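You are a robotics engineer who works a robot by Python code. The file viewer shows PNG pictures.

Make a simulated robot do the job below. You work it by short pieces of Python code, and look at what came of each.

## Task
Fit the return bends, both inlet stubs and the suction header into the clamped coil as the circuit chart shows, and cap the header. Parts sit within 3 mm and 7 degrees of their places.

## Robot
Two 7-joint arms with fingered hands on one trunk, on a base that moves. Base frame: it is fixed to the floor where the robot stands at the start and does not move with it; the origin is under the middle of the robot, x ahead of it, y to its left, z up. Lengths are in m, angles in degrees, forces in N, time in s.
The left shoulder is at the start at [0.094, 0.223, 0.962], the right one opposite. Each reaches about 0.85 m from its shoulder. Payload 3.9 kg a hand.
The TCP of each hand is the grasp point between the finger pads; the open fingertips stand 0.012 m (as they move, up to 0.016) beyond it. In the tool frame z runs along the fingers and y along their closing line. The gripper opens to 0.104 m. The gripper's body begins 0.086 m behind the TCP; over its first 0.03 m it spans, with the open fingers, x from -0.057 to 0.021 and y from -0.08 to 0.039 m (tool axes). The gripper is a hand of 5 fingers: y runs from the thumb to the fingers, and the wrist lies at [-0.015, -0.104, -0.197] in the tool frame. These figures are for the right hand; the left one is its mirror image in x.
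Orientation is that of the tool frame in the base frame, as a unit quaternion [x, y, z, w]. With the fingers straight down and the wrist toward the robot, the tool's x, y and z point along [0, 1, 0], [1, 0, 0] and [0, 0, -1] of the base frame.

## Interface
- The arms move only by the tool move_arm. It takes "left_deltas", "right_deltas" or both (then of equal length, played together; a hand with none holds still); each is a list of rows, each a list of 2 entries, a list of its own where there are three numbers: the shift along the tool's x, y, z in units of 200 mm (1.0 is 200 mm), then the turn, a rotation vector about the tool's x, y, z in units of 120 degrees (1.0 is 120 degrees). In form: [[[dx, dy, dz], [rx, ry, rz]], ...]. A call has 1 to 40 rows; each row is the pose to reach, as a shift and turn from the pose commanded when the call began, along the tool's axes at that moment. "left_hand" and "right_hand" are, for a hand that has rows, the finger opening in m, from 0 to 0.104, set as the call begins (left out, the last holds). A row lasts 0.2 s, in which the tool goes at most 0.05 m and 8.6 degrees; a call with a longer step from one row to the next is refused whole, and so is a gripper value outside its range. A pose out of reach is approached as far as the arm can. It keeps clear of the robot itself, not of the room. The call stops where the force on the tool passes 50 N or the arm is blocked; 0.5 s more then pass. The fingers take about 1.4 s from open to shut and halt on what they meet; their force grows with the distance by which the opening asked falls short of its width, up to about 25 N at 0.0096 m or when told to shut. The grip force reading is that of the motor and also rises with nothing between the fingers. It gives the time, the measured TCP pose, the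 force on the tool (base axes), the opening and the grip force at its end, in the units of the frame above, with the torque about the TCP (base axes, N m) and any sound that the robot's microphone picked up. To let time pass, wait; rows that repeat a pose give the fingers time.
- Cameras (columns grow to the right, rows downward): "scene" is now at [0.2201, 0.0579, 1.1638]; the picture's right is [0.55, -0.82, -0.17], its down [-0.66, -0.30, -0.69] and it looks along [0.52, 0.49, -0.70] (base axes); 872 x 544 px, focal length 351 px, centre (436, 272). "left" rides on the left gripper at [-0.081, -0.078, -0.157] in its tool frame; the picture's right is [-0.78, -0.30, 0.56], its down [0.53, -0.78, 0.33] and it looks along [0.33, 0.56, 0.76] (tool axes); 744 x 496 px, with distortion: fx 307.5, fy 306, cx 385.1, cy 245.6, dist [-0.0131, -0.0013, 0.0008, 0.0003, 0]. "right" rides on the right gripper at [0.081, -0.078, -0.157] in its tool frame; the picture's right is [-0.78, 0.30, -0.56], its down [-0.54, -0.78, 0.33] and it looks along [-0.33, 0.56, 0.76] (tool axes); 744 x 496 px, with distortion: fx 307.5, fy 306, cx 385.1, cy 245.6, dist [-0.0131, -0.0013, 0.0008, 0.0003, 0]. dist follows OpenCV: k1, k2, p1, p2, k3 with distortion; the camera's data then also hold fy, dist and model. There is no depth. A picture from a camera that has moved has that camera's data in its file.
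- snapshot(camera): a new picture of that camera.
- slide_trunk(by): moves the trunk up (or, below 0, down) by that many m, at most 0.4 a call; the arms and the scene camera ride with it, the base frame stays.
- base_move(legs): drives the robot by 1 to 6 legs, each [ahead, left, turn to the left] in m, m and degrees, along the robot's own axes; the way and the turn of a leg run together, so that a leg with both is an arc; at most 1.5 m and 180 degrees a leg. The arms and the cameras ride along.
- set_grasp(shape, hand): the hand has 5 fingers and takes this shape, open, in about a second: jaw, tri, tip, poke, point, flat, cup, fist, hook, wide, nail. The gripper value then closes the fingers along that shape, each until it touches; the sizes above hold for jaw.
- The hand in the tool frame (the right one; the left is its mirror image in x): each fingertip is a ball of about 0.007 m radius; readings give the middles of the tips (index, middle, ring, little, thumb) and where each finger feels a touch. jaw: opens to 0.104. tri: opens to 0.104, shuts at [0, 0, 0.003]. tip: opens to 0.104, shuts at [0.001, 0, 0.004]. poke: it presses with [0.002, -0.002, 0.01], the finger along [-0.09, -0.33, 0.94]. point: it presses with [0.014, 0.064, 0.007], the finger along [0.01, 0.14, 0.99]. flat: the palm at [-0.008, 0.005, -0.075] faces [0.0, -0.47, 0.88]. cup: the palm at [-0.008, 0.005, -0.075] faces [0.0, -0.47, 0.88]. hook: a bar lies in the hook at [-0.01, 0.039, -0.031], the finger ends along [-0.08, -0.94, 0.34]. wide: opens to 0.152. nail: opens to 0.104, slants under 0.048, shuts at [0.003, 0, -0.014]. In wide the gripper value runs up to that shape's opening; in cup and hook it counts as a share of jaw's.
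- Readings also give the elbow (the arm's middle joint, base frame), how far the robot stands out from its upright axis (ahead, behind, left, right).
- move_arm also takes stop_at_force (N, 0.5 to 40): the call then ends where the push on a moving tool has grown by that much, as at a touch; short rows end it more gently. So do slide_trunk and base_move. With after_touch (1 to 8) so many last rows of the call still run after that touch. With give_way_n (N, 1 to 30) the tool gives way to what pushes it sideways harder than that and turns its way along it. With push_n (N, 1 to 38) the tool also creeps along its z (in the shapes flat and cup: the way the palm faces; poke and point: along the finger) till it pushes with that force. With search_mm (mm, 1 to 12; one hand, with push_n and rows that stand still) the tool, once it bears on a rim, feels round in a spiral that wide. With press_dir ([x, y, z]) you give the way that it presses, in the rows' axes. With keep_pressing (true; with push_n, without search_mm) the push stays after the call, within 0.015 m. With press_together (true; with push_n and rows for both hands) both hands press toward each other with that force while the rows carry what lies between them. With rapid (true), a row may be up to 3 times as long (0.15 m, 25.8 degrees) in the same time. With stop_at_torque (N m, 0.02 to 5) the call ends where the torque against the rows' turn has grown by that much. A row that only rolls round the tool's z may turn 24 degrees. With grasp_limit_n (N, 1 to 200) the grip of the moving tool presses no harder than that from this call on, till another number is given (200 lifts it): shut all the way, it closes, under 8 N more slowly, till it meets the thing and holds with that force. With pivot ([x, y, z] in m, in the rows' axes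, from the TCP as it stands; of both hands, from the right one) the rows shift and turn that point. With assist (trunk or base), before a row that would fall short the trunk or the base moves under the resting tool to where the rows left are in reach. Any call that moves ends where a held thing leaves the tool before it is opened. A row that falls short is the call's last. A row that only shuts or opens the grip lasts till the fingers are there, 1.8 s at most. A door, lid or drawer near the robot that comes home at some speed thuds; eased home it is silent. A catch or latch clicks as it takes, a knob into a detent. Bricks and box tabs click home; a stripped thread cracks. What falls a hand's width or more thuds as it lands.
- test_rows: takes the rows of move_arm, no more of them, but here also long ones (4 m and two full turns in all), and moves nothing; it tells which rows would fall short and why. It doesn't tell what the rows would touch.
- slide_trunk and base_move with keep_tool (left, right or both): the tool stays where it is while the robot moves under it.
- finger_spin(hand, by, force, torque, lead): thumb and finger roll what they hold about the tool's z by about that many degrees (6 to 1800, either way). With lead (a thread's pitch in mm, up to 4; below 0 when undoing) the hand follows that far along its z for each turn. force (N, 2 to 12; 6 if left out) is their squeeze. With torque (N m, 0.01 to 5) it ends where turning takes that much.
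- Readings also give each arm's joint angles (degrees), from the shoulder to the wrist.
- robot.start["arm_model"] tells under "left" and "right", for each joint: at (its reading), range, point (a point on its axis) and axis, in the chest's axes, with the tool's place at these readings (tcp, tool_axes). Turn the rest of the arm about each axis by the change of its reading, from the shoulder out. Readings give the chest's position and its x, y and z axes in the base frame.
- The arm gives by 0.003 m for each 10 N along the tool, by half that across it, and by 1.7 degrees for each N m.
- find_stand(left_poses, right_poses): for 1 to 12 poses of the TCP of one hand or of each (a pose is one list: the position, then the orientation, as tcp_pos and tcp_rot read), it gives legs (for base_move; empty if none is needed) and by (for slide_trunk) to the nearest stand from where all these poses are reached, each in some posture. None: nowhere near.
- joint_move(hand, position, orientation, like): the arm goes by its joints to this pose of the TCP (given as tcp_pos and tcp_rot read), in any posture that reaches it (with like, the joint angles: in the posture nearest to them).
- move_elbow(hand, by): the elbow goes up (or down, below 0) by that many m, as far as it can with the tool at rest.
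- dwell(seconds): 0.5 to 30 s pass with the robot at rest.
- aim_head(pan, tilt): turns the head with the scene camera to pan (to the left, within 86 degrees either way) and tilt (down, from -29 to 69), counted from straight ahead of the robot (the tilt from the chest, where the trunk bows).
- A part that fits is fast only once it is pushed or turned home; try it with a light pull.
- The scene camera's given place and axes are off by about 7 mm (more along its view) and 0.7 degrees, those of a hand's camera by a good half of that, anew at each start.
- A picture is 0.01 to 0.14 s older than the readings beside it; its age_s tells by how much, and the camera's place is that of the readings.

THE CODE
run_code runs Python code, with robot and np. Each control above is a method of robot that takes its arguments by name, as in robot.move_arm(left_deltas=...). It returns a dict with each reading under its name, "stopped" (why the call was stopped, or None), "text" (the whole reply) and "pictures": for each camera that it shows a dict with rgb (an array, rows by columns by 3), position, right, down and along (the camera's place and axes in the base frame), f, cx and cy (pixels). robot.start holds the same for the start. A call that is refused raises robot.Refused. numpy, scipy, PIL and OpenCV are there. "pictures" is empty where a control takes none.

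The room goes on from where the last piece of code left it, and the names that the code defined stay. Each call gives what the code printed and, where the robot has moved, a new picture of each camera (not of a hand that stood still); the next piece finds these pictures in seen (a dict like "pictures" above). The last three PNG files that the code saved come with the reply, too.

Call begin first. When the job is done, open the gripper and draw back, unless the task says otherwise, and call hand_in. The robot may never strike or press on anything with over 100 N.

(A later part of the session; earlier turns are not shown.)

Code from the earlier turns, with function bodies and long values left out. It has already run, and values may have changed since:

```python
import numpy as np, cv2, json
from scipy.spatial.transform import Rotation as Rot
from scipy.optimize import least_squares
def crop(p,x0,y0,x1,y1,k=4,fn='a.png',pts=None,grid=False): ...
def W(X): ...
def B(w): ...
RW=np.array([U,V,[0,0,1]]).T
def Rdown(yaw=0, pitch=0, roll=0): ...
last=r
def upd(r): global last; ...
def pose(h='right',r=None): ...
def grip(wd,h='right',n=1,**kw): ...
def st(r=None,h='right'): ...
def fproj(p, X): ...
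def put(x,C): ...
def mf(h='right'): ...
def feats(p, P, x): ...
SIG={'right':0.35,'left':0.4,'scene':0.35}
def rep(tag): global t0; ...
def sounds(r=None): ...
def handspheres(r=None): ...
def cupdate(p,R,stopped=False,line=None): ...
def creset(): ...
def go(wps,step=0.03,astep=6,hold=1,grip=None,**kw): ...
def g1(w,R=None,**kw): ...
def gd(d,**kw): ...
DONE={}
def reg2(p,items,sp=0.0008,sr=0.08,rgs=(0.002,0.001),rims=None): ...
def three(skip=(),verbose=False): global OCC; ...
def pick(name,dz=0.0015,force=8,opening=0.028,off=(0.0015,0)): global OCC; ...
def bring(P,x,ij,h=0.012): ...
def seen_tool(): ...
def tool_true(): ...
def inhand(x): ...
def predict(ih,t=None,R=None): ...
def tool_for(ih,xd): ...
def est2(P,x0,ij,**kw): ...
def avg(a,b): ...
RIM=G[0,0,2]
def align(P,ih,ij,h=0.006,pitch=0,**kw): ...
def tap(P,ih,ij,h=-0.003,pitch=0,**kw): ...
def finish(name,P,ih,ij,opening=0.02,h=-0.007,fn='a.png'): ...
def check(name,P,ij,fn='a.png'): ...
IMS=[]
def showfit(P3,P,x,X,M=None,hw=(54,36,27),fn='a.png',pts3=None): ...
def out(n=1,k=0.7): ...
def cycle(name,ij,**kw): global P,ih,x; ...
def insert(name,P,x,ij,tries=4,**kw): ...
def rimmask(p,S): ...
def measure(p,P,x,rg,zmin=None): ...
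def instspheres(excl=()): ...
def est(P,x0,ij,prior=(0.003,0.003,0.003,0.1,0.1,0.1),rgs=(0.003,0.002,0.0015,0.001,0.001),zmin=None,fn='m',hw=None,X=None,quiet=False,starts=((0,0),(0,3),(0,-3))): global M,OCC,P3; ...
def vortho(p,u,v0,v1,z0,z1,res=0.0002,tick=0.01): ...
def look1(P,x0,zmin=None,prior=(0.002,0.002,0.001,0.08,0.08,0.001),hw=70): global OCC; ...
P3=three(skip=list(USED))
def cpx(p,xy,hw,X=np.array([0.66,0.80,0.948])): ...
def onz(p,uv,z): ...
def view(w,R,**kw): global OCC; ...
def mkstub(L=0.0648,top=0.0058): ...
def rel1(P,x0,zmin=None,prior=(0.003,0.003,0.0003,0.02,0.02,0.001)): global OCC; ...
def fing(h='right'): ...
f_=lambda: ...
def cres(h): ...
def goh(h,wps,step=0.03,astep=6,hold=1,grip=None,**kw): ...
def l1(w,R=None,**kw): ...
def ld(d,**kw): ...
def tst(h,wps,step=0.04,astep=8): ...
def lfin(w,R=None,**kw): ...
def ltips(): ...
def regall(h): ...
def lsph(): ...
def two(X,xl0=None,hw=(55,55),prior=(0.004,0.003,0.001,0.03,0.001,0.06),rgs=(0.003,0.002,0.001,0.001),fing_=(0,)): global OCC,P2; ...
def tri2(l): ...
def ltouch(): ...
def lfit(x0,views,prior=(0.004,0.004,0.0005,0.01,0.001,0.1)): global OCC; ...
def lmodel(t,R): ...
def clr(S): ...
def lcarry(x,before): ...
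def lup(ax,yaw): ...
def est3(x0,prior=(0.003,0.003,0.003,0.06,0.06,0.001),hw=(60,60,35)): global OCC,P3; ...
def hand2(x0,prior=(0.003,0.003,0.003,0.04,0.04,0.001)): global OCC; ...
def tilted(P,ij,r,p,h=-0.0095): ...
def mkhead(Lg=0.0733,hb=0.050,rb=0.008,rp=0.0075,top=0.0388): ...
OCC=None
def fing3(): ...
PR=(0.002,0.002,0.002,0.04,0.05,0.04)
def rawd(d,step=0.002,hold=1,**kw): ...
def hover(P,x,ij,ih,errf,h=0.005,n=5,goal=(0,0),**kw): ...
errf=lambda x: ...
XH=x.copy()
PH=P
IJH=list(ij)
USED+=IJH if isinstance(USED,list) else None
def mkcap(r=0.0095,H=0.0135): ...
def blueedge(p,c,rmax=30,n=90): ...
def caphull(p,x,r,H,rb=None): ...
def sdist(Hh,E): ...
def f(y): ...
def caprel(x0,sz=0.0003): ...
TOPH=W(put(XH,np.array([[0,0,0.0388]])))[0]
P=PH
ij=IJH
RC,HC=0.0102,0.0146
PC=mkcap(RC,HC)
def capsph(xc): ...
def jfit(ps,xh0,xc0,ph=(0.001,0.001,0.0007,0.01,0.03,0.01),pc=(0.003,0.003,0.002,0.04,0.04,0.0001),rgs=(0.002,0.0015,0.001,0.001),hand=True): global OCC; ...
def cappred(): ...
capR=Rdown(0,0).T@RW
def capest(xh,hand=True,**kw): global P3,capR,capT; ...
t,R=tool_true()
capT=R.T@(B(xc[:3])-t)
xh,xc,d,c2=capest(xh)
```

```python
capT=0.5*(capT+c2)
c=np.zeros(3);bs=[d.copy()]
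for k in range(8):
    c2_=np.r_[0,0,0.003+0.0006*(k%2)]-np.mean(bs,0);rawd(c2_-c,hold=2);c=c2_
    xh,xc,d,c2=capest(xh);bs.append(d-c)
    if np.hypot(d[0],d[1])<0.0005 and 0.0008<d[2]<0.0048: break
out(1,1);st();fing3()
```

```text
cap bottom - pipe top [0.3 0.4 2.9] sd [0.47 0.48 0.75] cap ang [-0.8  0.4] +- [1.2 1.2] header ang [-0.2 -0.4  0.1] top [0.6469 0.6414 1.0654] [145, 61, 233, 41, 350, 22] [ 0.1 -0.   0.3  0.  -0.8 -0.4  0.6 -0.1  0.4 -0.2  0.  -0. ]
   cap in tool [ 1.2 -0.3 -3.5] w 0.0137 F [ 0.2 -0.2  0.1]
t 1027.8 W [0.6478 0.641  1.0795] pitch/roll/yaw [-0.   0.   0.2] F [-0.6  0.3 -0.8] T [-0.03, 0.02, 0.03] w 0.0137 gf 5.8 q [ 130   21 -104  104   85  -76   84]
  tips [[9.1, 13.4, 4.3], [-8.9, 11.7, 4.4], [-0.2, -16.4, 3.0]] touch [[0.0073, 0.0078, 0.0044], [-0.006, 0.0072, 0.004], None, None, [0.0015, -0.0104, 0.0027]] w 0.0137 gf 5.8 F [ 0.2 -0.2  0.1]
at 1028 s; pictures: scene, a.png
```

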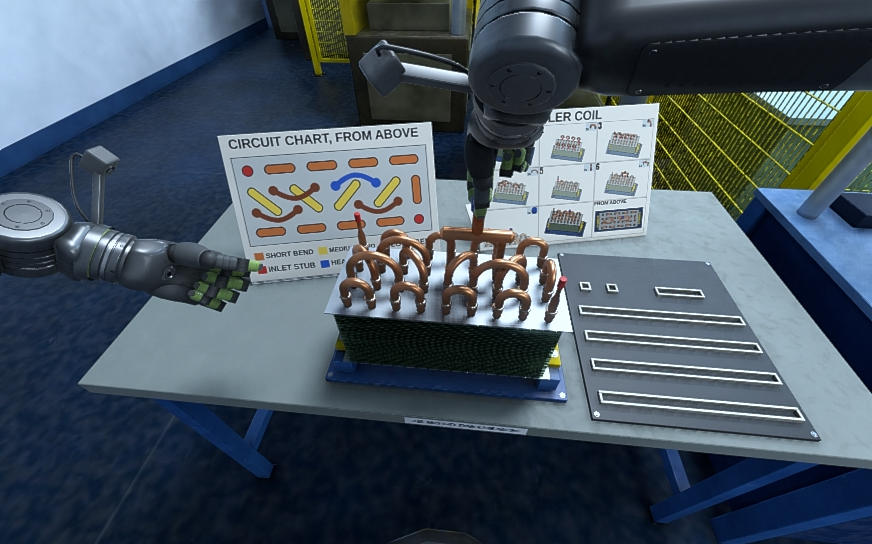

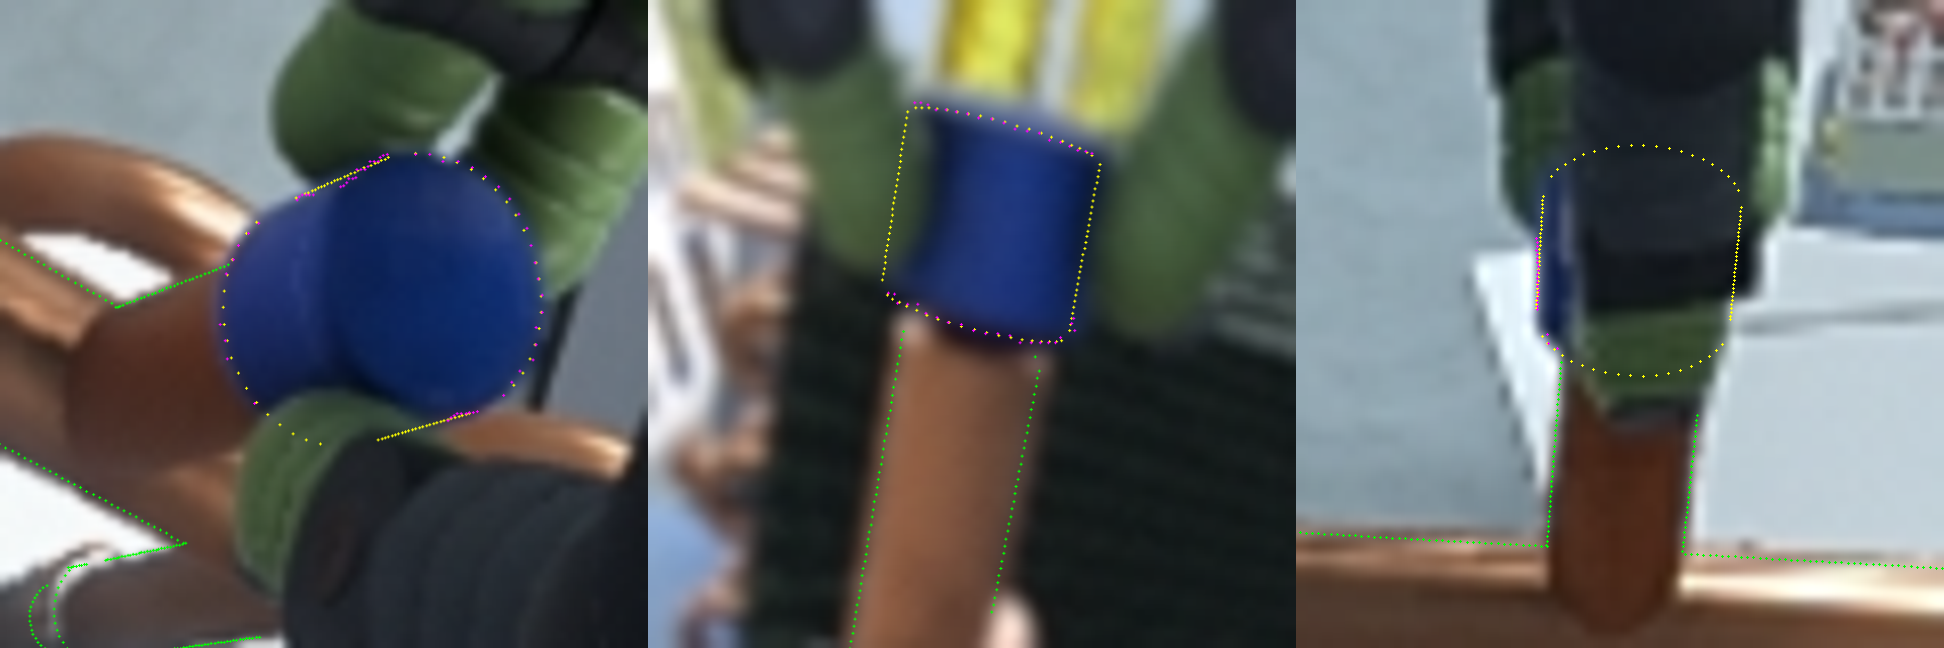

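```python
z0=W(pose()[0]);r=upd(robot.slide_trunk(by=-0.007,stop_at_force=2.0));print(r['stopped'],sounds(r),(W(pose()[0])-z0)*1000)
creset();xh,xc,d,c2=capest(xh);out(1,1);st();fing3()
```

```text
None [] [ 0.5368 -0.4815 -7.7   ]
cap bottom - pipe top [ 1.1 -0.1 -4.8] sd [0.54 0.52 0.79] cap ang [1.1 1.2] +- [1.2 1.2] header ang [-0.2 -0.1  0.2] top [0.6471 0.6414 1.0655] [144, 54, 203, 41, 327, 19] [ 0.   0.1  0.2  0.1 -0.2 -0.5  0.5 -0.3  0.5 -0.   0.  -0.1]
   cap in tool [ 1.2  0.4 -3.3] w 0.0144 F [-0.3 -0.3 -0.3]
t 1029.0 W [0.6484 0.6405 1.0718] pitch/roll/yaw [-0.1  0.1  0.2] F [-0.3 -0.3 -0.3] T [-0.03, -0.02, 0.01] w 0.0144 gf 4.9 q [ 104   20  -73  104   66 -102   78]
  tips [[9.1, 13.4, 4.3], [-8.9, 11.7, 4.4], [-0.2, -16.4, 3.0]] touch [[0.0068, 0.0078, 0.0037], [-0.0054, 0.0066, 0.0036], None, None, [0.0024, -0.0093, 0.0027]] w 0.0144 gf 4.9 F [-0.3 -0.3 -0.3]
at 1029 s; pictures: scene, right, left, a.png
```

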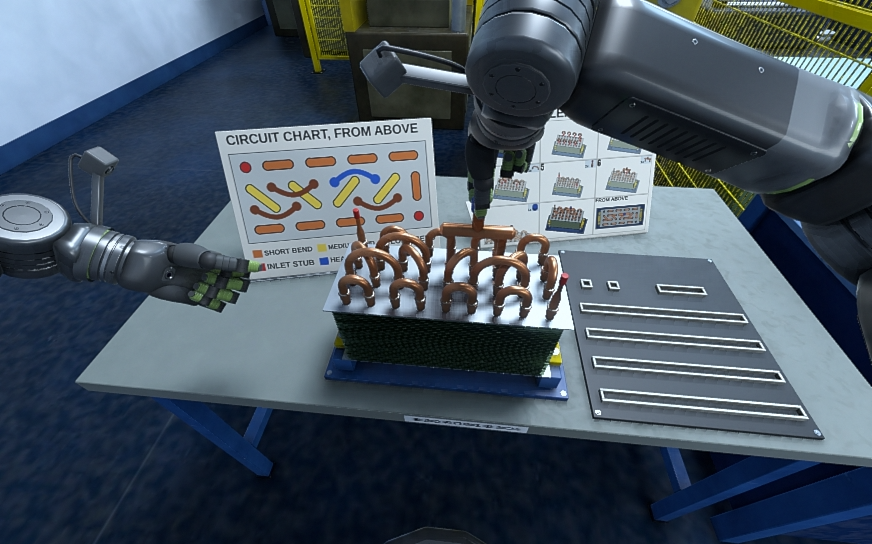

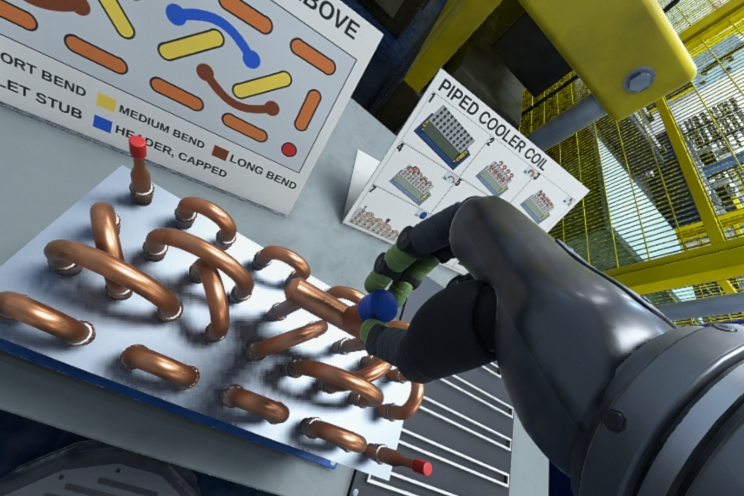

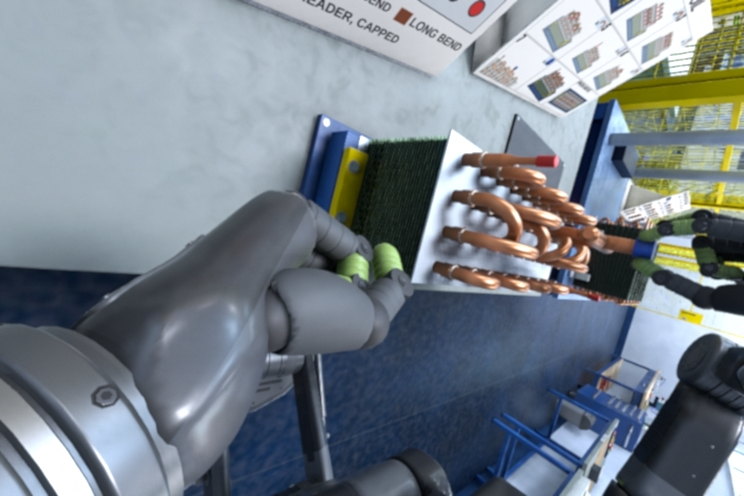

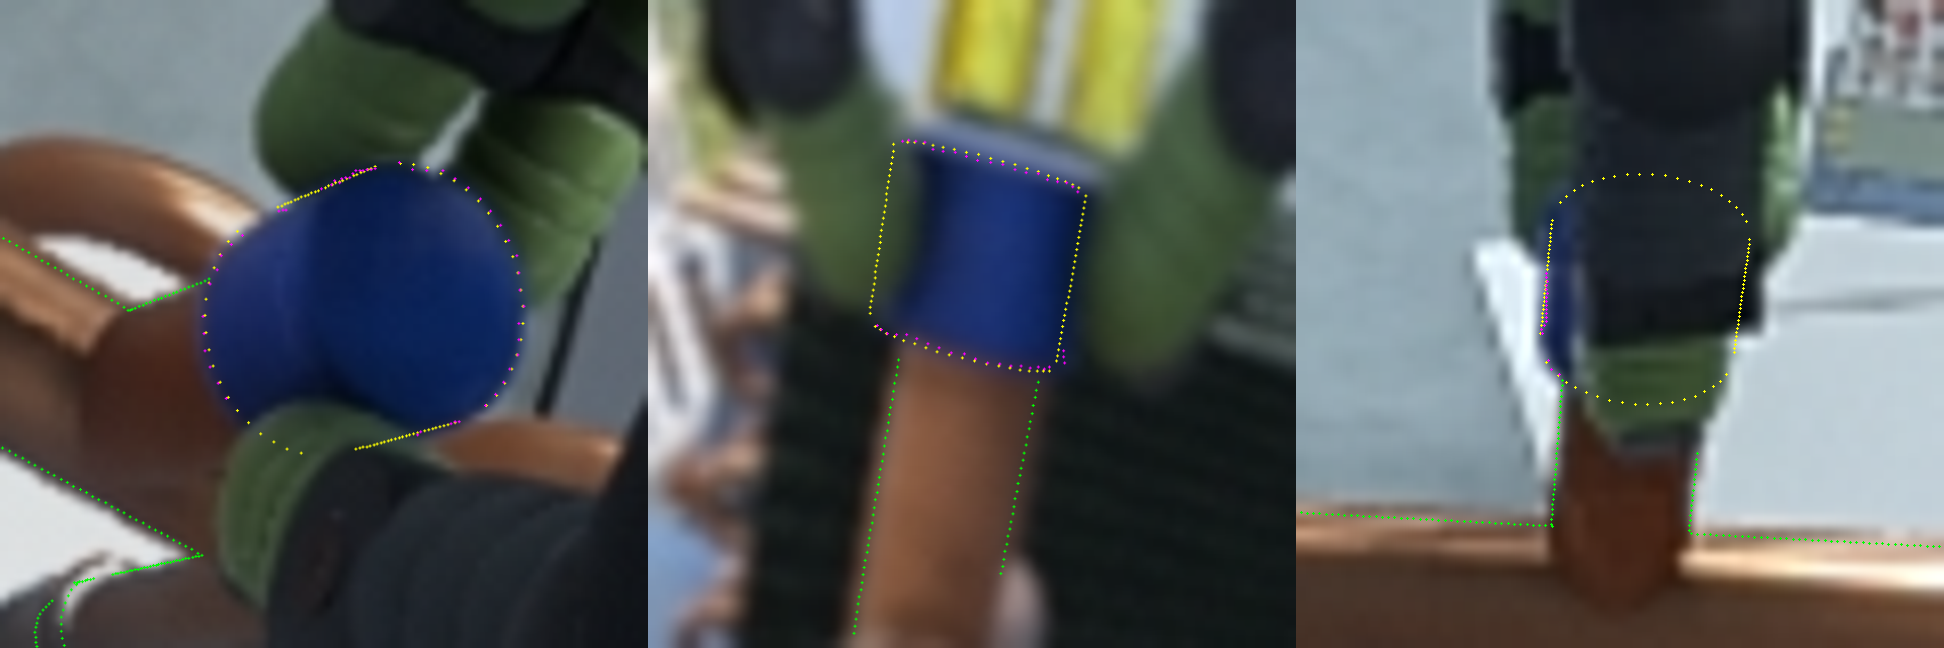

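```python
r=rawd((-0.0007,0.0001,-0.0085),step=0.001,hold=1,stop_at_force=2.0)
xh,xc,d,c2=capest(xh);out(1,1);st();fing3()
```

```text
cap bottom - pipe top [ -0.2  -0.  -11.1] sd [0.61 0.6  0.82] cap ang [-2.5 -0.9] +- [1.2 1.3] header ang [-0.1  0.1  0. ] top [0.6472 0.6414 1.0655] [138, 63, 190, 41, 295, 8] [ 0.   0.   0.3  0.  -0.5 -0.2  0.5  0.2  0.5 -0.   0.2 -0. ]
   cap in tool [ 2.4 -0.9 -4.4] w 0.0129 F [-0.2  0.1  1.1]
t 1031.2 W [0.6487 0.6402 1.0647] pitch/roll/yaw [-0.   0.   0.2] F [-0.2  0.1  1.1] T [-0.03, -0.01, 0.01] w 0.0129 gf 5.2 q [106  21 -77 105  68 -99  80]
  tips [[9.1, 13.4, 4.3], [-8.9, 11.1, 4.4], [1.3, -16.0, 2.9]] touch [[0.0084, 0.0087, 0.0039], [-0.0059, 0.0071, 0.0038], None, None, [0.001, -0.0101, 0.0035]] w 0.0129 gf 5.2 F [-0.2  0.1  1.1]
at 1031 s; pictures: scene, right, a.png
```

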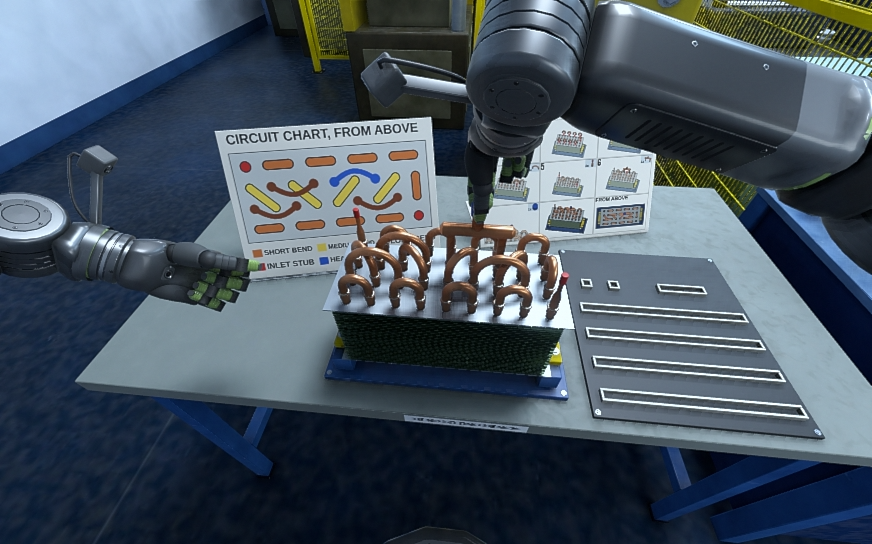

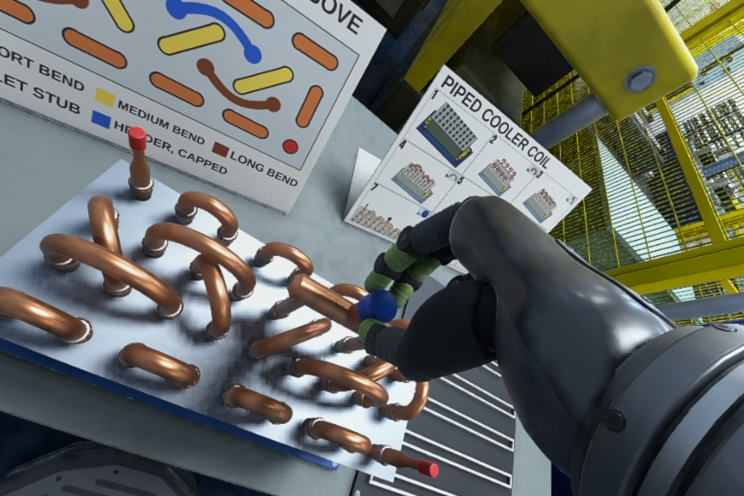

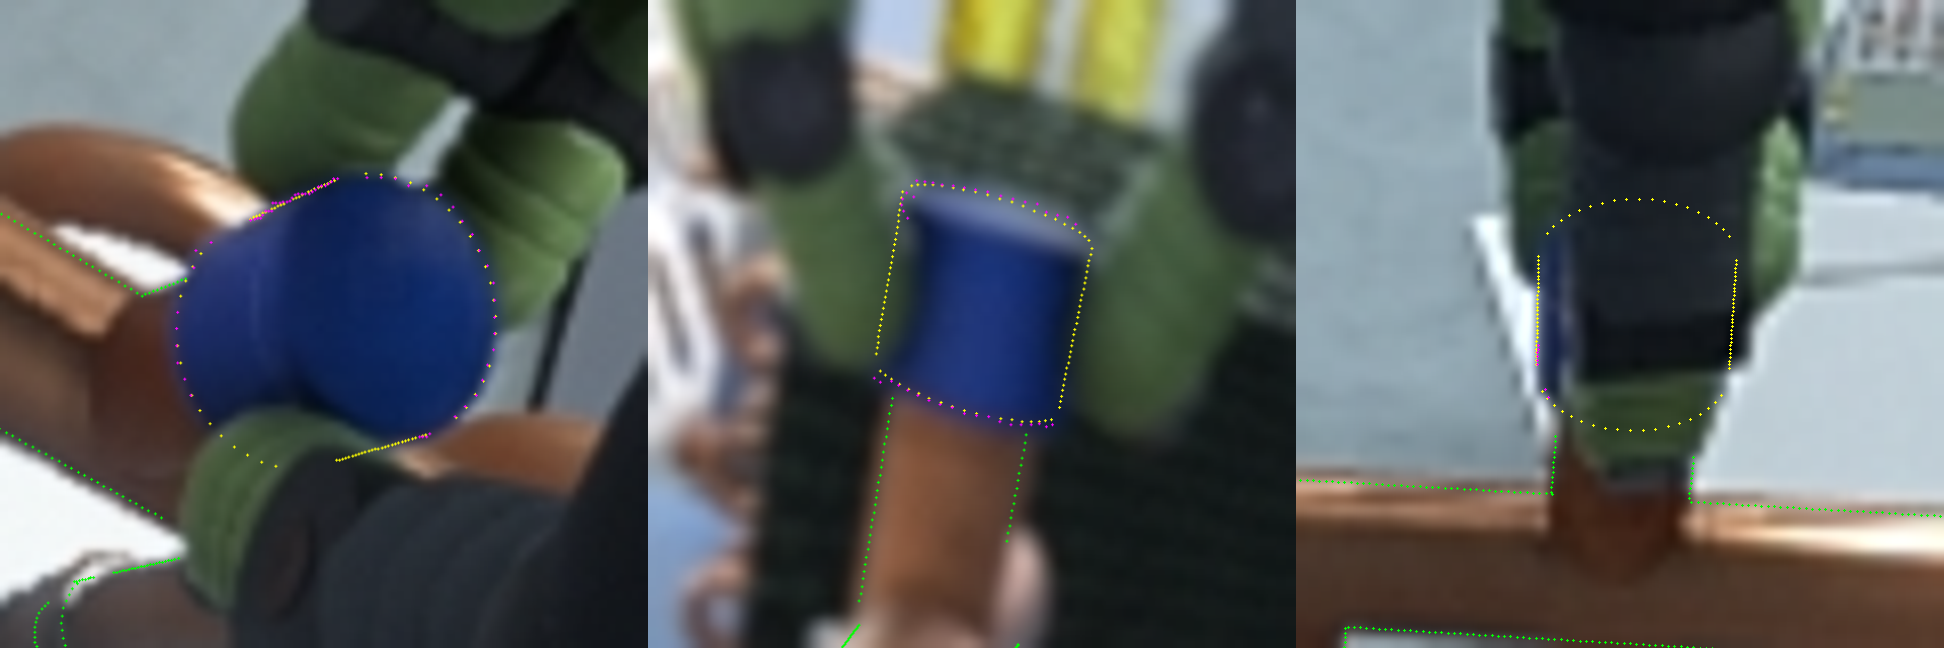

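```python
grip(0.017,n=3);fing3()
grip(0.023,n=3);fing3()
grip(0.032,n=3);fing3()
def capest2(xh,xc,**kw):
    global P3
    P3=three(skip=list(IJH)+list(USED));return jfit(P3,xh,xc,**kw)
xh,xc,d=capest2(xh,np.r_[xc[:3],0,0,0]);out(1,1);st()
```

```text
tips [[9.3, 16.5, 4.1], [-9.4, 16.7, 4.3], [-0.3, -17.1, 3.3]] touch None w 0.0151 gf 0.1 F [0.1 0.1 0.3]
  tips [[8.5, 17.5, 4.5], [-8.8, 19.1, 5.2], [0.2, -20.8, 3.9]] touch None w 0.0206 gf 0.0 F [ 0.  -0.1  0.1]
  tips [[8.7, 22.3, 2.9], [-9.0, 23.5, 4.2], [-0.5, -23.7, 3.6]] touch None w 0.0299 gf 0.1 F [ 0.2 -0.1  0.2]
cap bottom - pipe top [ -0.3   0.1 -11. ] sd [0.46 0.56 0.65] cap ang [-1.4 -1.2] +- [1. 1.] header ang [0.1 0.2 0.1] top [0.6473 0.6414 1.0655] [146, 88, 184, 97, 288, 20] [ 0.  -0.1  0.3 -0.1 -0.5 -0.4  0.5  0.2  0.7 -0.   0.2 -0.1]
t 1035.5 W [0.6488 0.6402 1.0644] pitch/roll/yaw [-0.   0.   0.2] F [0.9 0.6 0. ] T [0.02, 0.01, -0.04] w 0.0299 gf 0.1 q [106  21 -77 105  67 -99  80]
at 1035 s; pictures: scene, right, a.png
```

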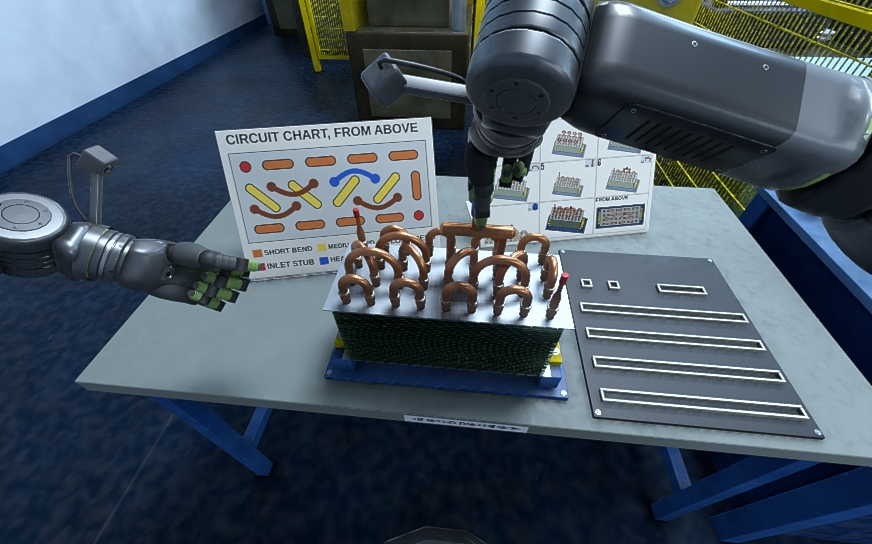

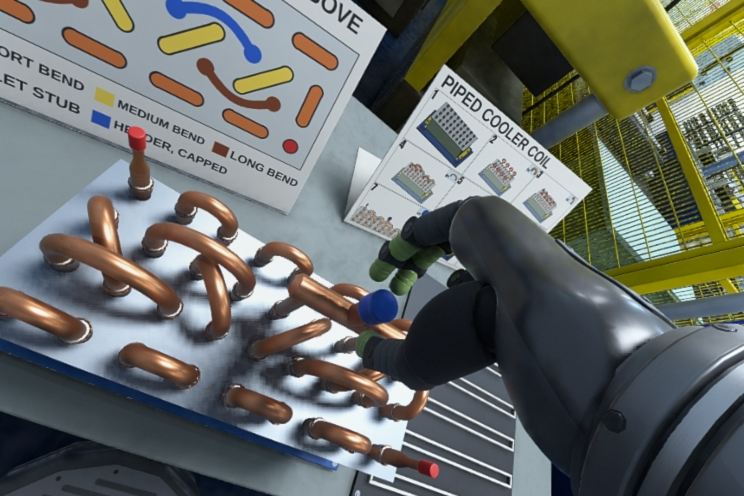

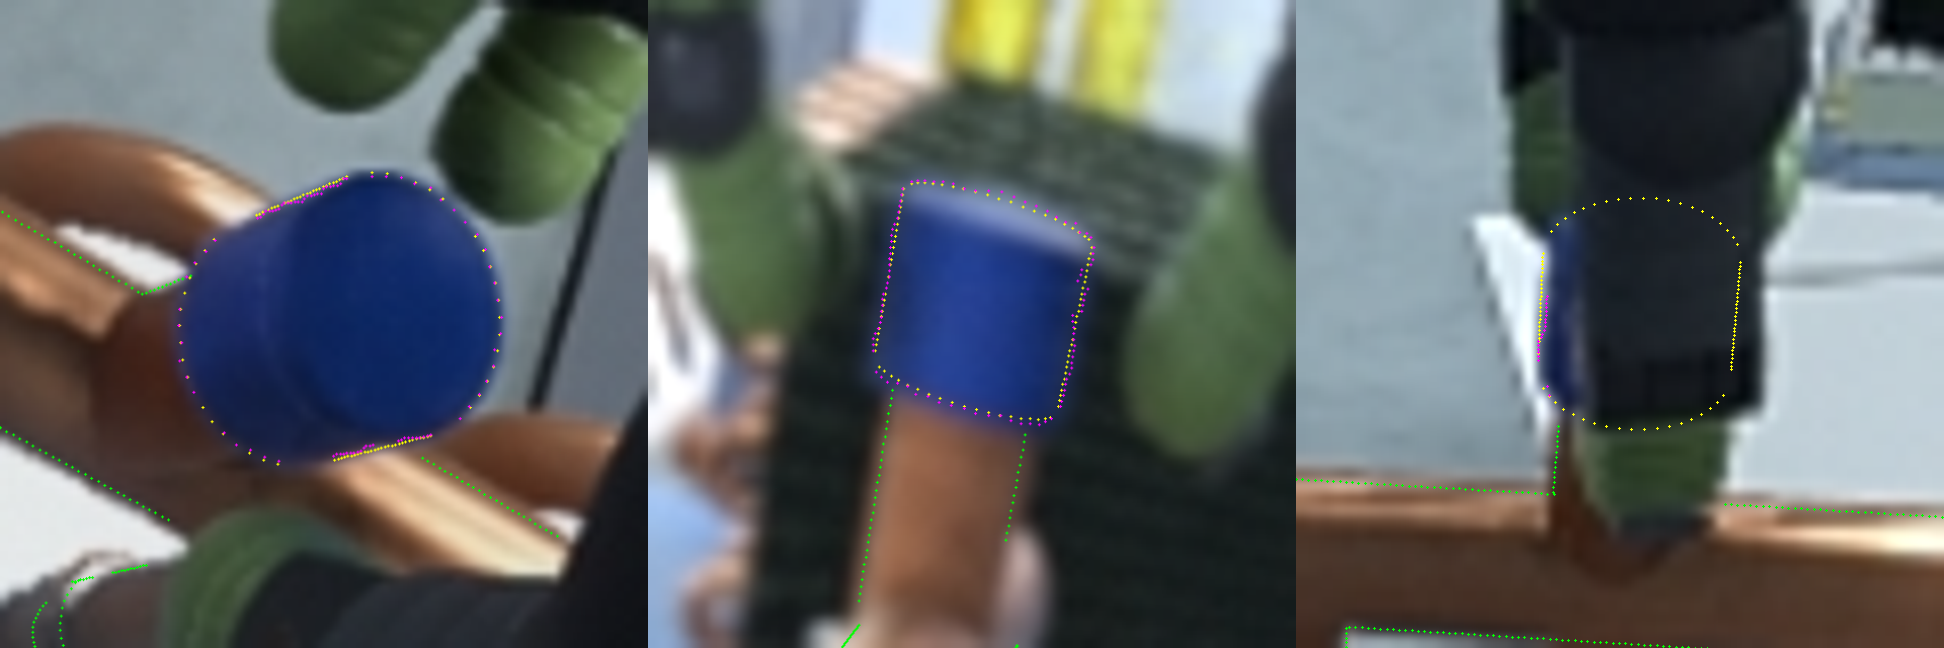

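```python
grip(0.05,n=4);creset()
rawd((0,0,0.022),step=0.004,hold=1,stop_at_force=3);st()
rawd((0,0,0.018),step=0.004,hold=1,stop_at_force=3);st()
r=upd(robot.move_elbow(hand='right',by=0.1));creset();st()
xh,xc,d=capest2(xh,xc);out(1,1)
```

```text
t 1038.5 W [0.6485 0.6402 1.085 ] pitch/roll/yaw [-0.   0.   0.2] F [-0.2 -0.5 -0.2] T [0.0, 0.01, 0.01] w 0.0487 gf 0.1 q [ 108   21  -75  103   69 -100   78]
t 1039.8 W [0.6486 0.6413 1.1037] pitch/roll/yaw [-0.   0.   0.2] F [ 0.8 -0.   0.1] T [-0.03, 0.01, -0.02] w 0.0487 gf 0.1 q [ 109   20  -74  101   70 -102   77]
t 1041.2 W [0.6481 0.6416 1.1034] pitch/roll/yaw [-0.   0.   0.2] F [ 0.4 -0.3  0.1] T [0.0, -0.02, -0.01] w 0.0487 gf 0.1 q [ 132   21 -101  101   88  -79   81]
cap bottom - pipe top [  0.1  -0.6 -11.7] sd [0.49 0.46 0.47] cap ang [-1.6 -0.1] +- [1. 1.] header ang [-0.1  0.1  0.1] top [0.6473 0.6416 1.0657] [141, 96, 194, 97, 312, 82] [-0.1  0.   0.3  0.   0.1 -0.4  0.4  0.4  0.5  0.1  0.1 -0.1]
at 1041 s; pictures: scene, right, a.png
```

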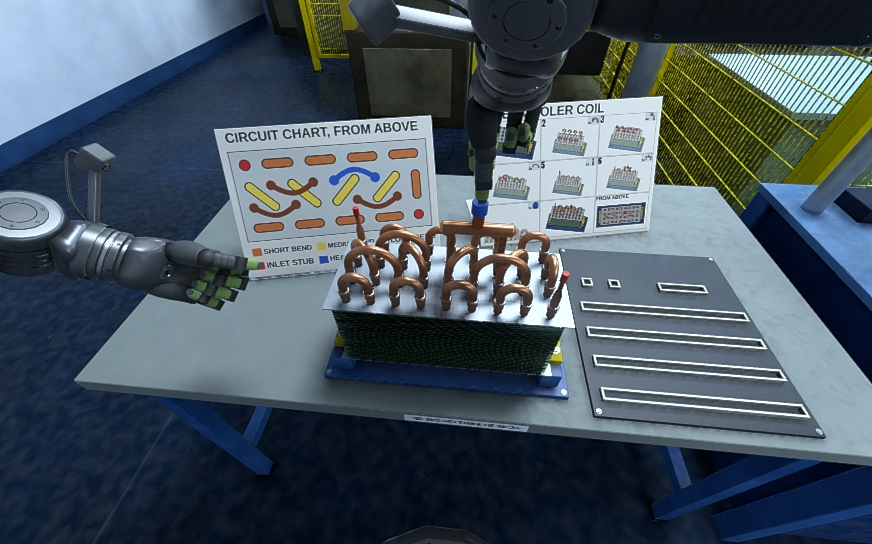

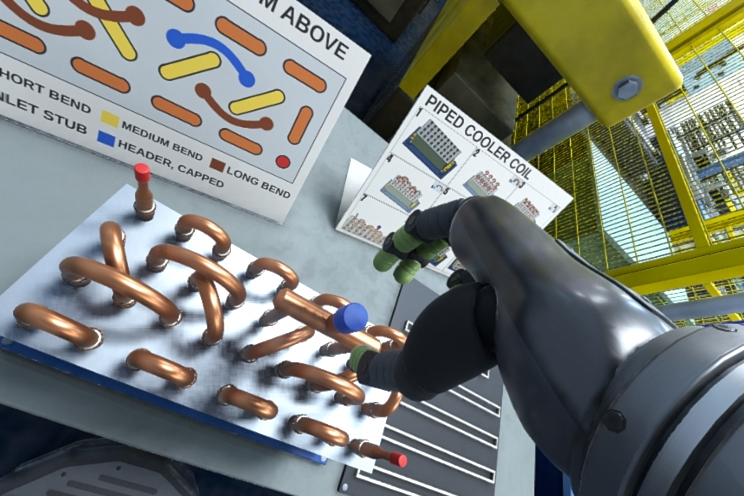

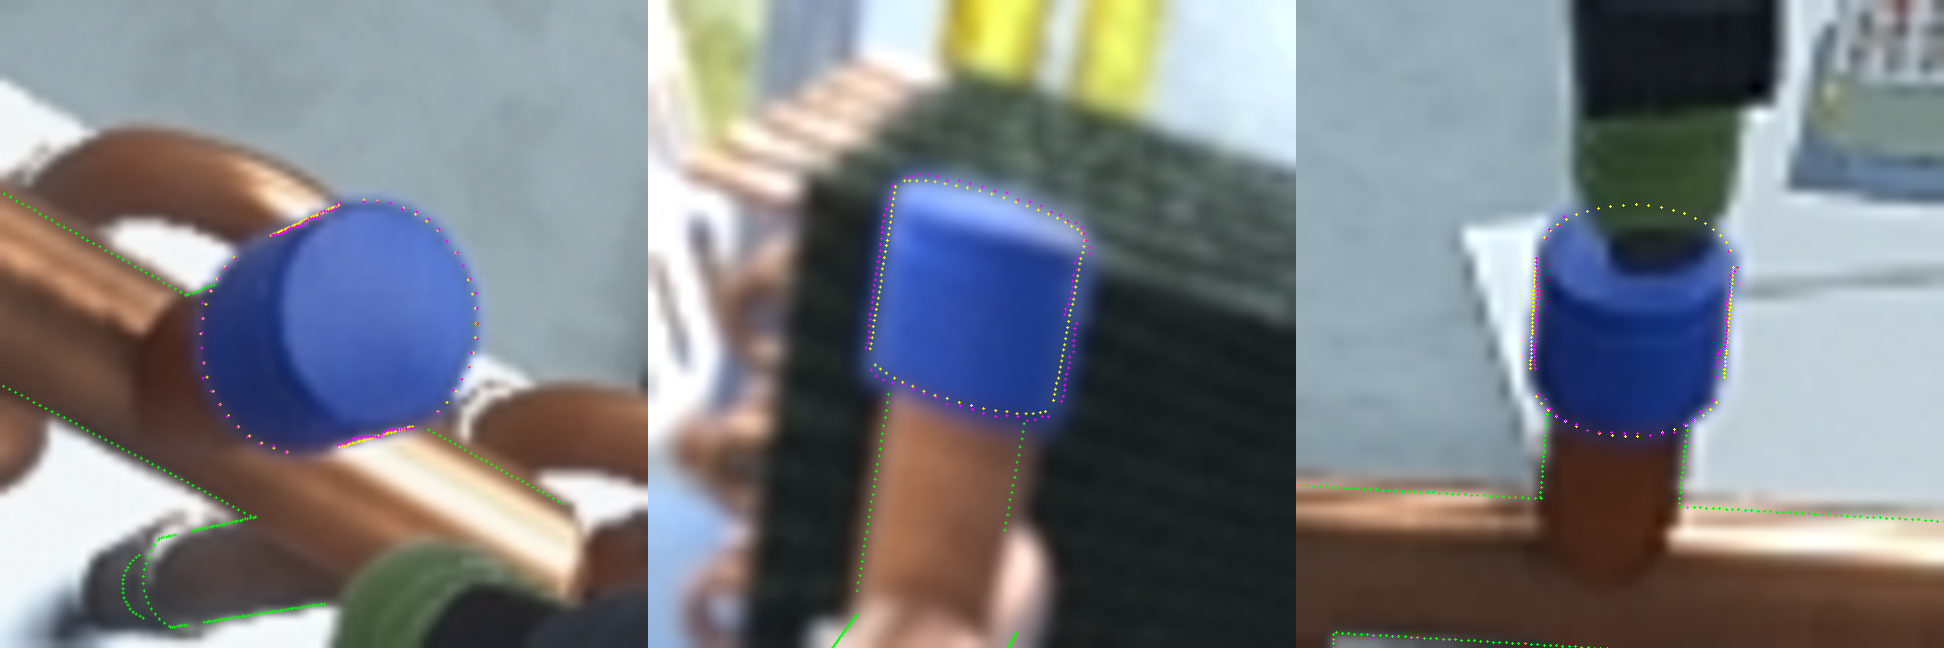

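```python
rawd((0,0,0.02),step=0.005,hold=1)
r=upd(robot.set_grasp(shape='tip',hand='right'))
grip(0.0,n=1,grasp_limit_n=12);grip(0.0,n=3);fing();creset()
f=np.array(last['right_fingertips']);mid=(f[0]+f[4])/2;print(f*1000,mid)
R=Rdown(0,0);wt=W(B(xc[:3])-R@np.array([mid[0],mid[1],0]))+(0,0,0.019)
g1(wt,R,step=0.005,hold=2,stop_at_force=2);st()
xh,xc,d=capest2(xh,xc);out(1,1);t,Rt=tool_true();print('cap in tool',(Rt.T@(B(xc[:3])-t)*1000).round(1))
```

```text
tips [[2.4, 2.3, 4.3], [-1.0, -6.7, 3.2]] touch None w 0.0001 gf 12.3
[[  2.4   2.3   4.3]
 [ -9.4  -3.6 -56.7]
 [-24.9  -6.1 -64. ]
 [-35.1  -6.9 -68.9]
 [ -1.   -6.7   3.2]] [ 0.0007 -0.0022  0.0037]
t 1050.9 W [0.6501 0.6381 1.0894] pitch/roll/yaw [-0.  -0.3 -0.2] F [ 0.2 -0.7 -0.2] T [0.01, 0.0, -0.01] w 0.0001 gf 11.8 q [ 131   21 -102  103   86  -78   82]
cap bottom - pipe top [  0.5  -0.6 -12.1] sd [0.49 0.45 0.45] cap ang [-1.7 -0.3] +- [1. 1.] header ang [ 0.  -0.1 -0.1] top [0.6471 0.6415 1.0658] [171, 81, 202, 97, 305, 90] [-0.2  0.2  0.3 -0.1  0.2 -0.6  0.4  0.2  0.5  0.   0.1 -0.1]
cap in tool [ 3.2 -2.2 20.2]
at 1051 s; pictures: scene, right, a.png
```

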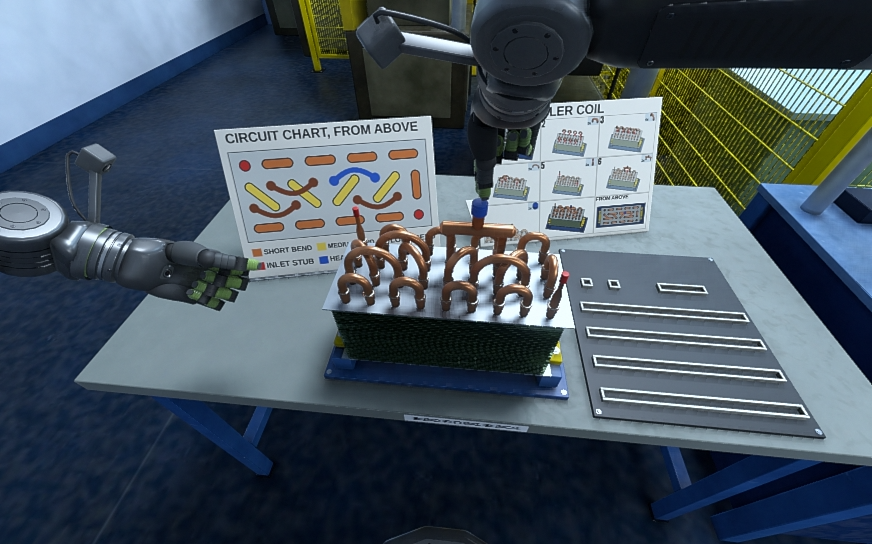

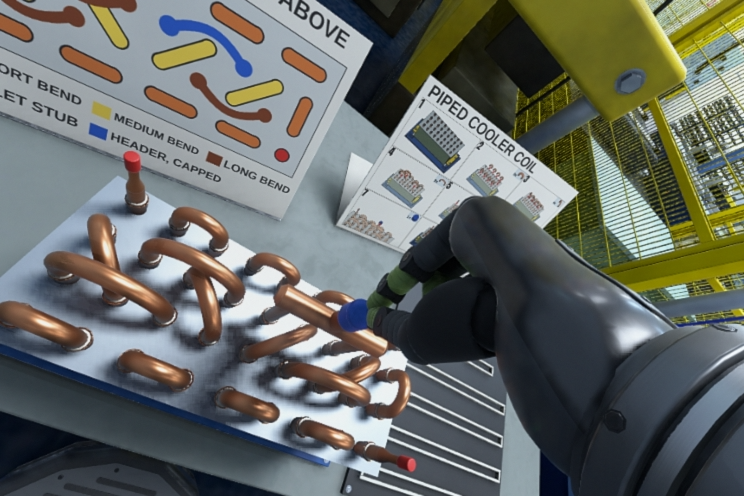

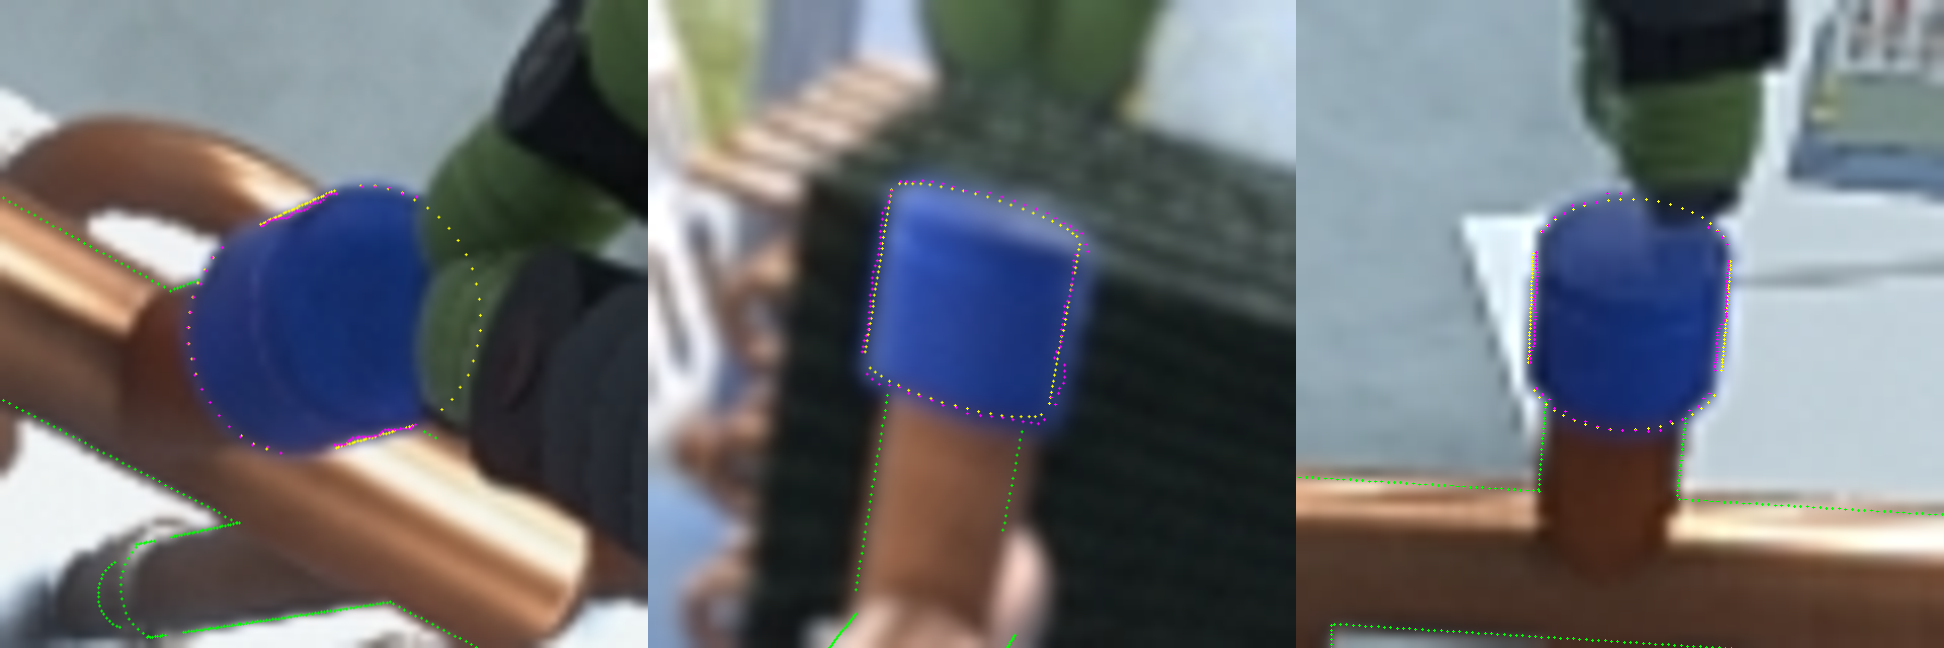

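```python
rawd((0,0.0025,-0.004),step=0.002,hold=2,stop_at_force=2)
xh,xc,d=capest2(xh,xc);t,Rt=tool_true();e=Rt.T@(B(xc[:3])-t);print('cap in tool',(e*1000).round(1))
rawd((0.7*(e[1]-mid[1]),0.7*(e[0]-mid[0]),-0.008),step=0.001,hold=0,stop_at_force=2.5);st();fing()
xh,xc,d=capest2(xh,xc);t,Rt=tool_true();e=Rt.T@(B(xc[:3])-t);print('cap in tool',(e*1000).round(1));out(1,1)
```

```text
cap bottom - pipe top [  0.7  -0.8 -12.6] sd [0.51 0.46 0.47] cap ang [-2.5 -0.7] +- [1.  1.1] header ang [ 0.  -0.1 -0.2] top [0.6471 0.6414 1.0659] [179, 52, 203, 97, 300, 83] [-0.3  0.4  0.2 -0.1  0.7 -0.7  0.3  0.1  0.4  0.   0.1 -0.2]
cap in tool [-0.6 -1.5 16. ]
  STOPPED: stopped in row 8 (right hand): the force on the tool changed by as much as was asked; the commanded pose now lies on the
t 1054.3 W [0.6485 0.6427 1.081 ] pitch/roll/yaw [-0.2 -0.3 -0.2] F [-0.4 -0.7 -0.2] T [0.02, -0.01, 0.03] w 0.0001 gf 12.0 q [ 130   21 -103  103   86  -78   84]
  tips [[2.4, 2.3, 4.3], [-1.0, -6.7, 3.2]] touch None w 0.0001 gf 12.0
cap bottom - pipe top [  0.4  -0.6 -12.4] sd [0.53 0.47 0.49] cap ang [-1.9 -0.3] +- [1.2 1.2] header ang [ 0.   0.3 -0.2] top [0.6474 0.6414 1.0659] [175, 34, 196, 87, 310, 81] [-0.3  0.2  0.2 -0.1  0.3 -0.6  0.3  0.2  0.4  0.1  0.1 -0.2]
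cap in tool [ 0.3 -1.5 12.2]
at 1054 s; pictures: scene, right, a.png
```

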